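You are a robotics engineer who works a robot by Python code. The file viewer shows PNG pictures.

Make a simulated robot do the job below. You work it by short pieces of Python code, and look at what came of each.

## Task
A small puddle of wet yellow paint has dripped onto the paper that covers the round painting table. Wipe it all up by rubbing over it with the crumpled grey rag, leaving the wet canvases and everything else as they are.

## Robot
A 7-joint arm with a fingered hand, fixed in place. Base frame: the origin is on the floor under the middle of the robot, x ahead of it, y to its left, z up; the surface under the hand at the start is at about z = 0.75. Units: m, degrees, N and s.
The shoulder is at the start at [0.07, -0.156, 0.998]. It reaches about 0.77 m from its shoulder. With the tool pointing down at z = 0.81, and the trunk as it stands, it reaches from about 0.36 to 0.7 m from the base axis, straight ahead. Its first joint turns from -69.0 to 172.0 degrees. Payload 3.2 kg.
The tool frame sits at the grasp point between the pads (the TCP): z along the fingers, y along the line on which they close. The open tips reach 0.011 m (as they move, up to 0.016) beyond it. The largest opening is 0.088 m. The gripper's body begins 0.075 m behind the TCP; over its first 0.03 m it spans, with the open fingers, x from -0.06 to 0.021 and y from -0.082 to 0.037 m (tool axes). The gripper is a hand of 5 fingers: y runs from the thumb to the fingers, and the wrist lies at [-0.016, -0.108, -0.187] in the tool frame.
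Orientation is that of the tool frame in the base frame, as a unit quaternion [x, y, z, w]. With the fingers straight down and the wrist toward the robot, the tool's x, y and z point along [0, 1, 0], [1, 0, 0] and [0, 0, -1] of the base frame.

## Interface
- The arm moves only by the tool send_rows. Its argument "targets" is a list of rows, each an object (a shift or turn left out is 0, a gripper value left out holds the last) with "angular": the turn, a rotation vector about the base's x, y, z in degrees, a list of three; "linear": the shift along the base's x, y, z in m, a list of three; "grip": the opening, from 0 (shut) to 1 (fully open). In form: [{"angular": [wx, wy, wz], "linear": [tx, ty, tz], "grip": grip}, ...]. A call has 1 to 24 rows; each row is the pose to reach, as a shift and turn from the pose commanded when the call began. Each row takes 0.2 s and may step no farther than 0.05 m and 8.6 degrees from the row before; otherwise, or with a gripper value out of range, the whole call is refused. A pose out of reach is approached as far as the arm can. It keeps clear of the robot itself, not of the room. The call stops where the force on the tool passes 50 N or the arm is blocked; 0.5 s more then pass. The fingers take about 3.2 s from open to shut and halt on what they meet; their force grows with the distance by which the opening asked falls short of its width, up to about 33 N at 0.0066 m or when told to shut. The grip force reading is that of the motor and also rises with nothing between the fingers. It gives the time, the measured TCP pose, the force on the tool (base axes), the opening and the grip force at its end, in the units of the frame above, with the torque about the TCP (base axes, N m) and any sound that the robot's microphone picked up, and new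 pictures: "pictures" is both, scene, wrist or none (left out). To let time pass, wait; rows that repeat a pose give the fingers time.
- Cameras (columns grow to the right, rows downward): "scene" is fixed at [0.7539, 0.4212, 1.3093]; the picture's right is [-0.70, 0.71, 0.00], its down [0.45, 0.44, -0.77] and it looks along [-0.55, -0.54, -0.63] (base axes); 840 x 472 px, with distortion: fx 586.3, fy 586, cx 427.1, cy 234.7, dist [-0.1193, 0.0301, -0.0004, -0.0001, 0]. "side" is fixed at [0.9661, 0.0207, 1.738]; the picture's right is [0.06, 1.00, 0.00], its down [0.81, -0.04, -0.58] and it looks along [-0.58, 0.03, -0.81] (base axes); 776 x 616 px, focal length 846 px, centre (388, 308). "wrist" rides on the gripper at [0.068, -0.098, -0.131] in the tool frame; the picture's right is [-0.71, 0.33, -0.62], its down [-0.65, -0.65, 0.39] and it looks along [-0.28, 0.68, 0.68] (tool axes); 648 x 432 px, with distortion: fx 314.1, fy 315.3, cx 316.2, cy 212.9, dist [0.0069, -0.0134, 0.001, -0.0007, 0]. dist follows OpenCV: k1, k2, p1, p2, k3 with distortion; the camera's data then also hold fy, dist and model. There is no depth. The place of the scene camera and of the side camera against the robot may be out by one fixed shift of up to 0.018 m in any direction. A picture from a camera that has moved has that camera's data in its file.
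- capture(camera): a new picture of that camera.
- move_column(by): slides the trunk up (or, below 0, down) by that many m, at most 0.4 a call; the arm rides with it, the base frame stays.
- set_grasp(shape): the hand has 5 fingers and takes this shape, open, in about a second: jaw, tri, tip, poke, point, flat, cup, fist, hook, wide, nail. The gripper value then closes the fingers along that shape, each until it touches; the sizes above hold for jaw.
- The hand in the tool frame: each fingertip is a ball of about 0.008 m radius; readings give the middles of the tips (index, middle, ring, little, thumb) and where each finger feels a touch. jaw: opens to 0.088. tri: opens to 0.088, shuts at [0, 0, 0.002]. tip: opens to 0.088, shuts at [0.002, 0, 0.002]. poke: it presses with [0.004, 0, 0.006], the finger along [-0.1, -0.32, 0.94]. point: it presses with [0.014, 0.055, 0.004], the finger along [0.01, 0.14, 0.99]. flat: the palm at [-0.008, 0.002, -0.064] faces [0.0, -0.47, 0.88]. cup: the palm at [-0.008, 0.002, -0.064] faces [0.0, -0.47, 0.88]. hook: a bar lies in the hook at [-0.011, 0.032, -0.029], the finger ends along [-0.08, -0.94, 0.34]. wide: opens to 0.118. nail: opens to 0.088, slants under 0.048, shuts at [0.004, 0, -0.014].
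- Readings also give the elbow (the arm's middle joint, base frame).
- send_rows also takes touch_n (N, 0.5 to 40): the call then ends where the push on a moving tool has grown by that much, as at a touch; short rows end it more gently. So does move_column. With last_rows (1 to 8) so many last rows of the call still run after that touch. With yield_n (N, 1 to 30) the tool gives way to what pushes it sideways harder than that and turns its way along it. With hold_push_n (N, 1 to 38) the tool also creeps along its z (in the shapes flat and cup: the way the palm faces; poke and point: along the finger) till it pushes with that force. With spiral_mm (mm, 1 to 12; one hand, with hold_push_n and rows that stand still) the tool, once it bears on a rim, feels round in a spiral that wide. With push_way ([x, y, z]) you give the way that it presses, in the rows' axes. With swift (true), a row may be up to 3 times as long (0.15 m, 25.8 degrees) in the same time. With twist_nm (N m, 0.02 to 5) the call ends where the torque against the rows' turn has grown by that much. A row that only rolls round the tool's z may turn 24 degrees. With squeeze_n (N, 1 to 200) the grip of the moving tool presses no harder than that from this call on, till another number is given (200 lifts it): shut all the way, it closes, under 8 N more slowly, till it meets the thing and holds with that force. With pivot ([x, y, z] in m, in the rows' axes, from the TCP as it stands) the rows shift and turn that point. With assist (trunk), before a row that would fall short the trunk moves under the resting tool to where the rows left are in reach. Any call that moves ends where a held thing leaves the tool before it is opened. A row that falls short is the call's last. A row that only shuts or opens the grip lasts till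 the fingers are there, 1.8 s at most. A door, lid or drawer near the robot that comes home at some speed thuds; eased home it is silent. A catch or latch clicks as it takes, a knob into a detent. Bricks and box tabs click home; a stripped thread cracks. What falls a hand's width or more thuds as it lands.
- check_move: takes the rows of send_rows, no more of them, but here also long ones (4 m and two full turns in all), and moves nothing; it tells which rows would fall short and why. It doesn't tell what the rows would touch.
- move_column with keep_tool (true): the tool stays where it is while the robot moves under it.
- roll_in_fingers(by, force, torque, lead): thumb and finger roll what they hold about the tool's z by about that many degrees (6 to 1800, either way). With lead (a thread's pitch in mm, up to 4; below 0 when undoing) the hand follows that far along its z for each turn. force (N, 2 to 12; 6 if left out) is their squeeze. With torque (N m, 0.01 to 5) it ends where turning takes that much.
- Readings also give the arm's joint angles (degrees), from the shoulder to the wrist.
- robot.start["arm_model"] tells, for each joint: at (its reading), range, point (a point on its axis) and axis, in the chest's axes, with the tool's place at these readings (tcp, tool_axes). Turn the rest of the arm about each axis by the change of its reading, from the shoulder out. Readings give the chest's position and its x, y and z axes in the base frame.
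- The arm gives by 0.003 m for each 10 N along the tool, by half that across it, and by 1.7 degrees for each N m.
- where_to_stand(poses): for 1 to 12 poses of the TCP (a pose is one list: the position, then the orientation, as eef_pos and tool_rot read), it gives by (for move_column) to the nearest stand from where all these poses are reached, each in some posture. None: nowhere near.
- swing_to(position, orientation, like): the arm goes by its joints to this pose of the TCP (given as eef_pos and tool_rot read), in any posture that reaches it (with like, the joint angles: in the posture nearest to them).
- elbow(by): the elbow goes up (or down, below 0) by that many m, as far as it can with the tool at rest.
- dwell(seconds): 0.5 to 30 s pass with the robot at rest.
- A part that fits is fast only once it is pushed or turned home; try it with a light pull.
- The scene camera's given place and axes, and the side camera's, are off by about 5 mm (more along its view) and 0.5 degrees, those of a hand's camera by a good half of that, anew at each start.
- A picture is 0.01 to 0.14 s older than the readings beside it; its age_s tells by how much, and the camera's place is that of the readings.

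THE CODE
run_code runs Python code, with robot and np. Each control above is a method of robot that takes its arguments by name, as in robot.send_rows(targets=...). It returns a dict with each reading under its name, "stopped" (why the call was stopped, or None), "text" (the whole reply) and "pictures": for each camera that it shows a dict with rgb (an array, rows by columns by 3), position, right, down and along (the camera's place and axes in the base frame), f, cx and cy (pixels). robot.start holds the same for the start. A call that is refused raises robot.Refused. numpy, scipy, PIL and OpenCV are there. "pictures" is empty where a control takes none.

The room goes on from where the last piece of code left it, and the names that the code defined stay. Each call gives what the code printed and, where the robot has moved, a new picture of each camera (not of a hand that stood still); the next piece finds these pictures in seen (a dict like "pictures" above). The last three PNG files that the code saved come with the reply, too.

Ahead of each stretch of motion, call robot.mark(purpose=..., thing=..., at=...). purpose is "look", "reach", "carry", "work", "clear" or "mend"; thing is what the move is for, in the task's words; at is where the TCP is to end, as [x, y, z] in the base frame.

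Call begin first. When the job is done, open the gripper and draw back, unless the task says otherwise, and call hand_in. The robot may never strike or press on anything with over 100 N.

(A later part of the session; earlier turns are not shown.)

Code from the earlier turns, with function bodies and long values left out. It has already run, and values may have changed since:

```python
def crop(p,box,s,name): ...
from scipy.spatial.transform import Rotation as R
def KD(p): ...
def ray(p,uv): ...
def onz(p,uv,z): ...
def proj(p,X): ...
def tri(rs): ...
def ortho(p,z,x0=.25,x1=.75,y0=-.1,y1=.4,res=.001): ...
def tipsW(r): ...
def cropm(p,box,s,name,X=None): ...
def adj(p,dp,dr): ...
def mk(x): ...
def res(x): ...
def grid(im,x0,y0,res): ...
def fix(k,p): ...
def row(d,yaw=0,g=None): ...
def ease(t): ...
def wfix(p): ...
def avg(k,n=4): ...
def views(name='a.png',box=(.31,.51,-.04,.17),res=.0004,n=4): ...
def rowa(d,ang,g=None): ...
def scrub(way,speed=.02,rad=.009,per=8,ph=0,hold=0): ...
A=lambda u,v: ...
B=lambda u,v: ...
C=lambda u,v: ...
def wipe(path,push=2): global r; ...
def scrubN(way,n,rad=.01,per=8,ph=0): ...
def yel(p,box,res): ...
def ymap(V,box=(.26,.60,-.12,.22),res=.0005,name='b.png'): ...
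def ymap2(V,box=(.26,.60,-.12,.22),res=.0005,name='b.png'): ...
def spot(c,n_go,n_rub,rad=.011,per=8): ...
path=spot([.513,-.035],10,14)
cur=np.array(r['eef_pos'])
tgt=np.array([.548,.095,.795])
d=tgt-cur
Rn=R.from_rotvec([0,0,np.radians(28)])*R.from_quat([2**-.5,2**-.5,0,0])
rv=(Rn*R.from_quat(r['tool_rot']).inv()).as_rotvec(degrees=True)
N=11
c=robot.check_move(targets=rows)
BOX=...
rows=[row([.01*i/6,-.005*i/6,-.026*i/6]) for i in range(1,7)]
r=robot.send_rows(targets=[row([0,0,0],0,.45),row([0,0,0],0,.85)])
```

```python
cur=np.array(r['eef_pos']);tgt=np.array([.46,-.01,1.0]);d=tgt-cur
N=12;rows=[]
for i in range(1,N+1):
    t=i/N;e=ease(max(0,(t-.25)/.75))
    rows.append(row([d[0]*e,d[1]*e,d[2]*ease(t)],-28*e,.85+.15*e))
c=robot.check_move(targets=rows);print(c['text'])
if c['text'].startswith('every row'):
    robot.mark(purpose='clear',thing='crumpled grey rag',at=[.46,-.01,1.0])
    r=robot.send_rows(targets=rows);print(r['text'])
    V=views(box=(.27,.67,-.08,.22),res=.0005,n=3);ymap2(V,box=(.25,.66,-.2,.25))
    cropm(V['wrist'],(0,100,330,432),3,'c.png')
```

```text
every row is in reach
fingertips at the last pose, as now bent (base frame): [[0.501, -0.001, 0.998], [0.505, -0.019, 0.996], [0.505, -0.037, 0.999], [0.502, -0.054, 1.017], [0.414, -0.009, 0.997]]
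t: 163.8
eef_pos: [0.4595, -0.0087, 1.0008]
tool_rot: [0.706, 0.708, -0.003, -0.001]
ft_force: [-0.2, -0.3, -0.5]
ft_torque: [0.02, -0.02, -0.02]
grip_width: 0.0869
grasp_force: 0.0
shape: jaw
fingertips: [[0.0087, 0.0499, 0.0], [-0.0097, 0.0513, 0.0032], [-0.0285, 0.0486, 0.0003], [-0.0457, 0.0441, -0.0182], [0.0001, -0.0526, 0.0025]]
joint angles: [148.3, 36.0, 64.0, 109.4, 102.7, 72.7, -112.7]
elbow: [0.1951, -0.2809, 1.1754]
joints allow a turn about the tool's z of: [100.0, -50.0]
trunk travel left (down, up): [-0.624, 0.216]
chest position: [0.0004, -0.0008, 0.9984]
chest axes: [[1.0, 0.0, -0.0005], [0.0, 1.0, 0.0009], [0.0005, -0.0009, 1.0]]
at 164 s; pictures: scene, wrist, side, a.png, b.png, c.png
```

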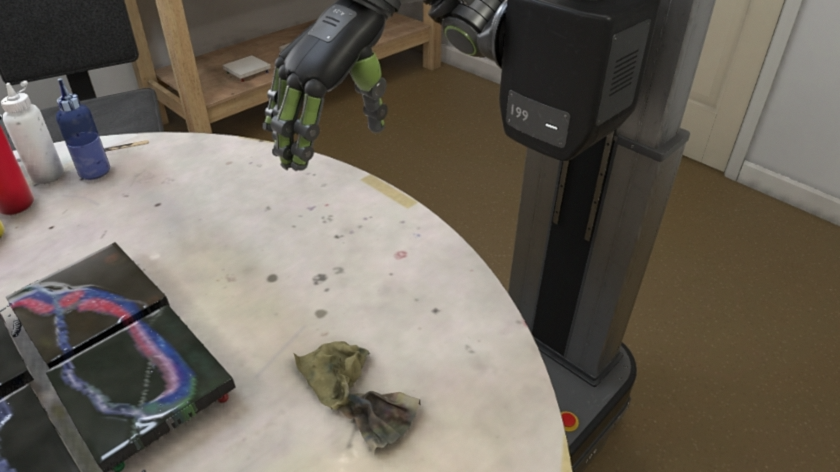

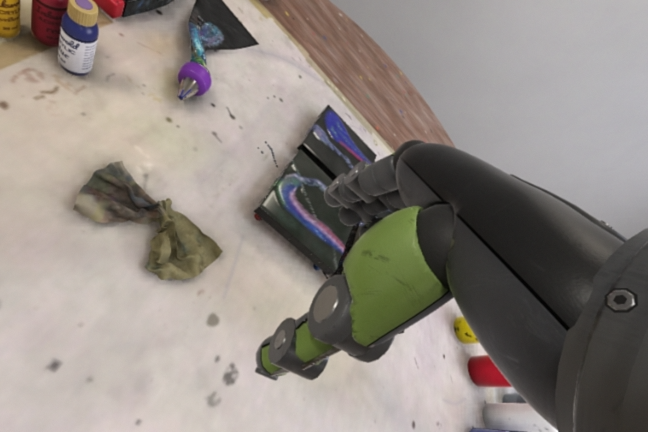

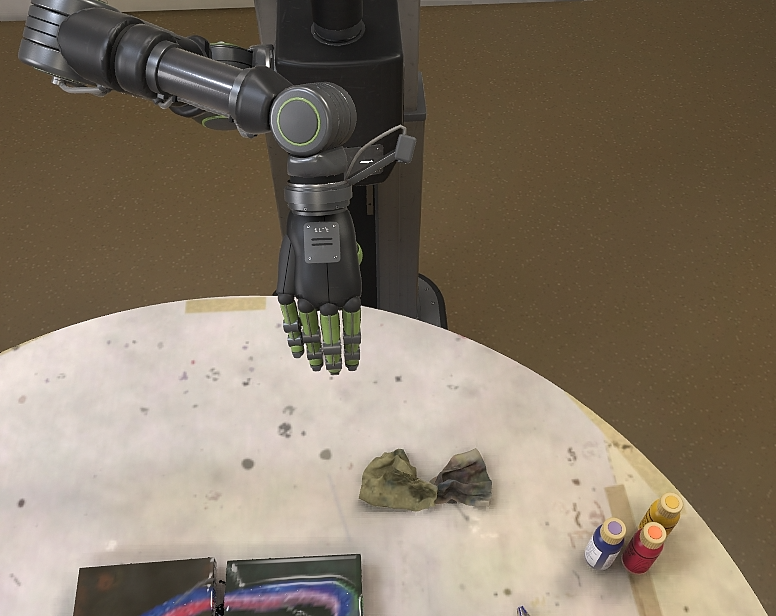

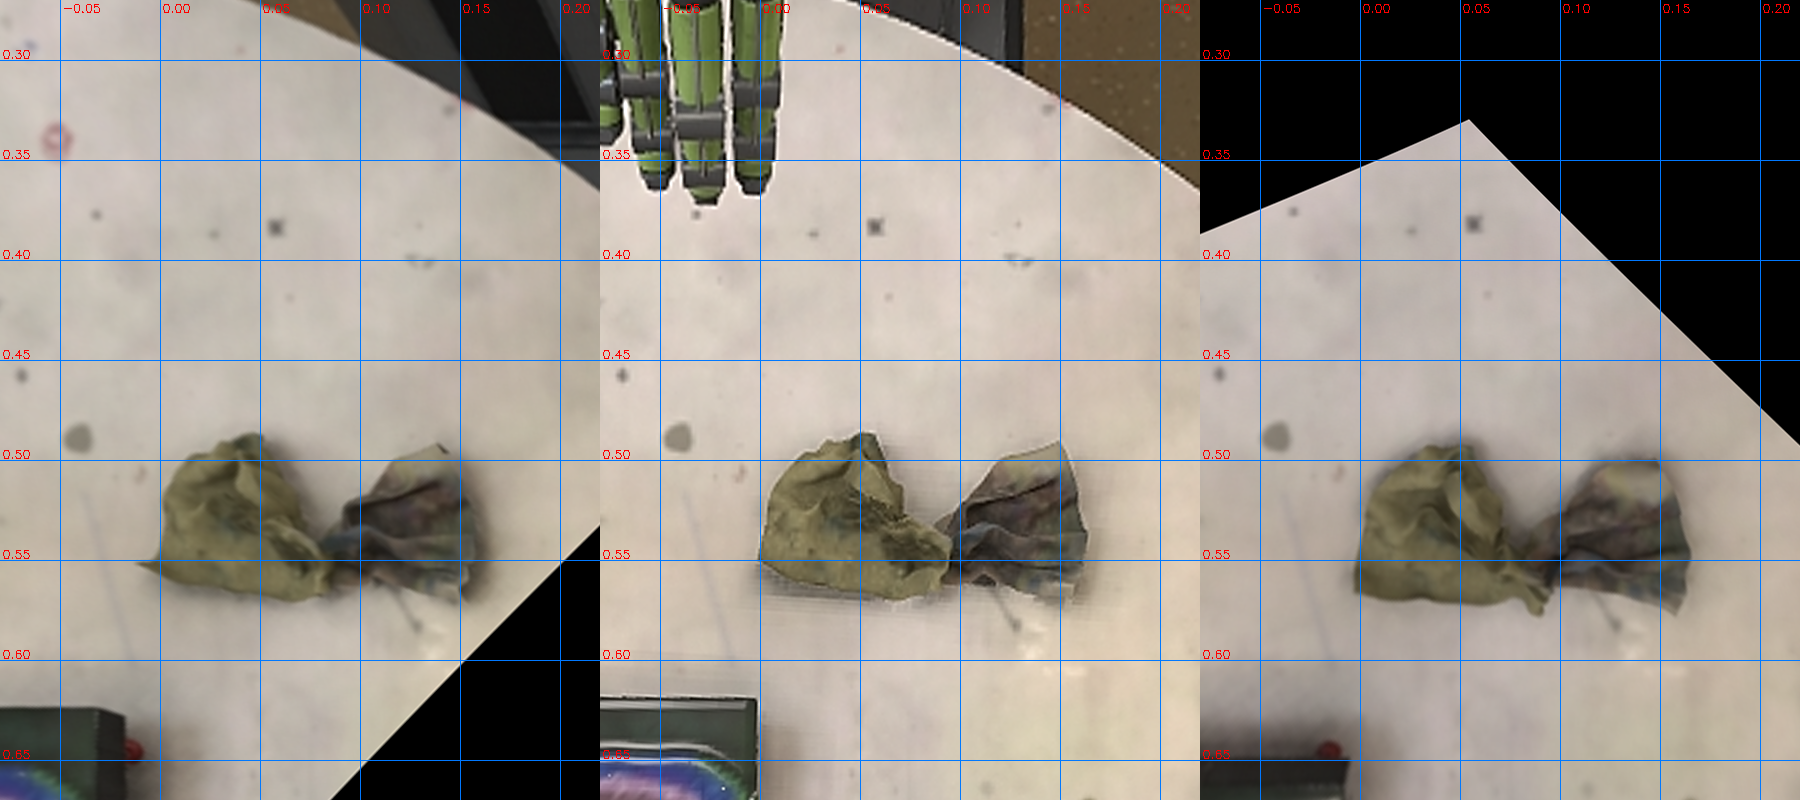

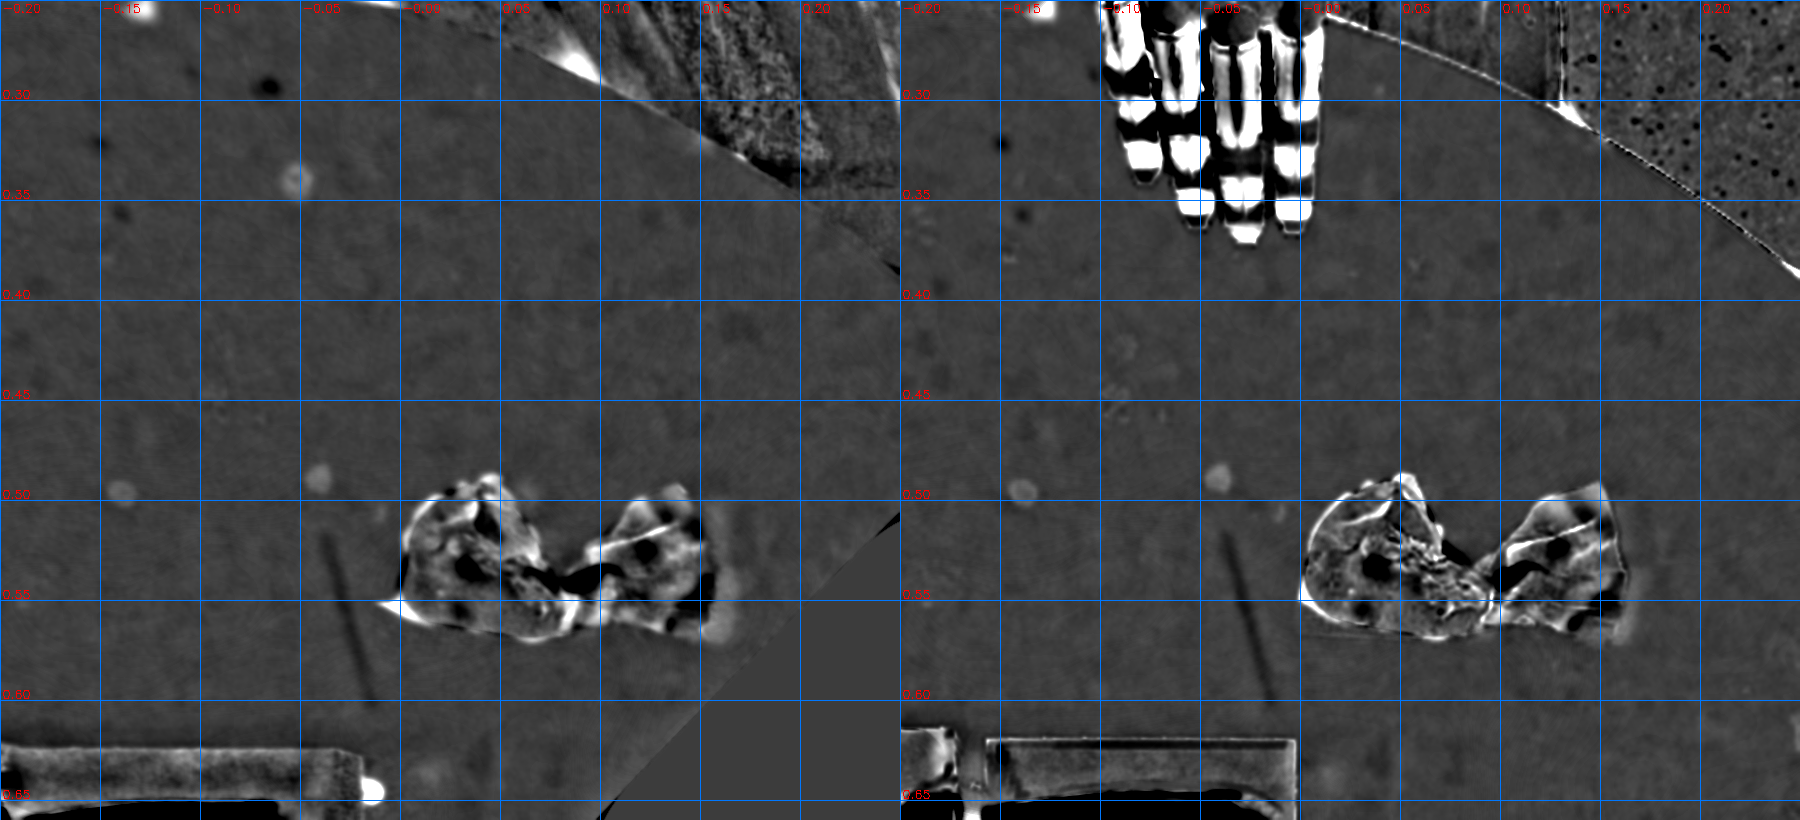

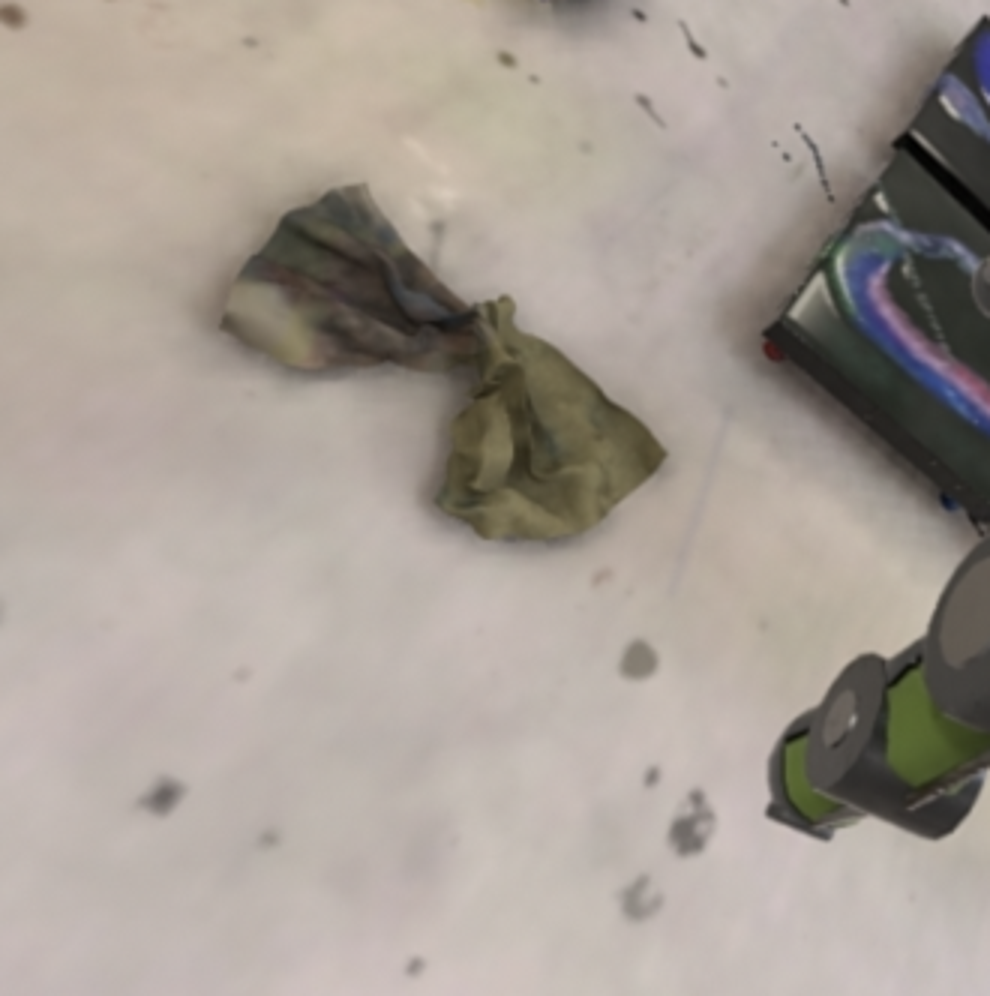

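Request:
hand_in()

```text
Handed in.
```

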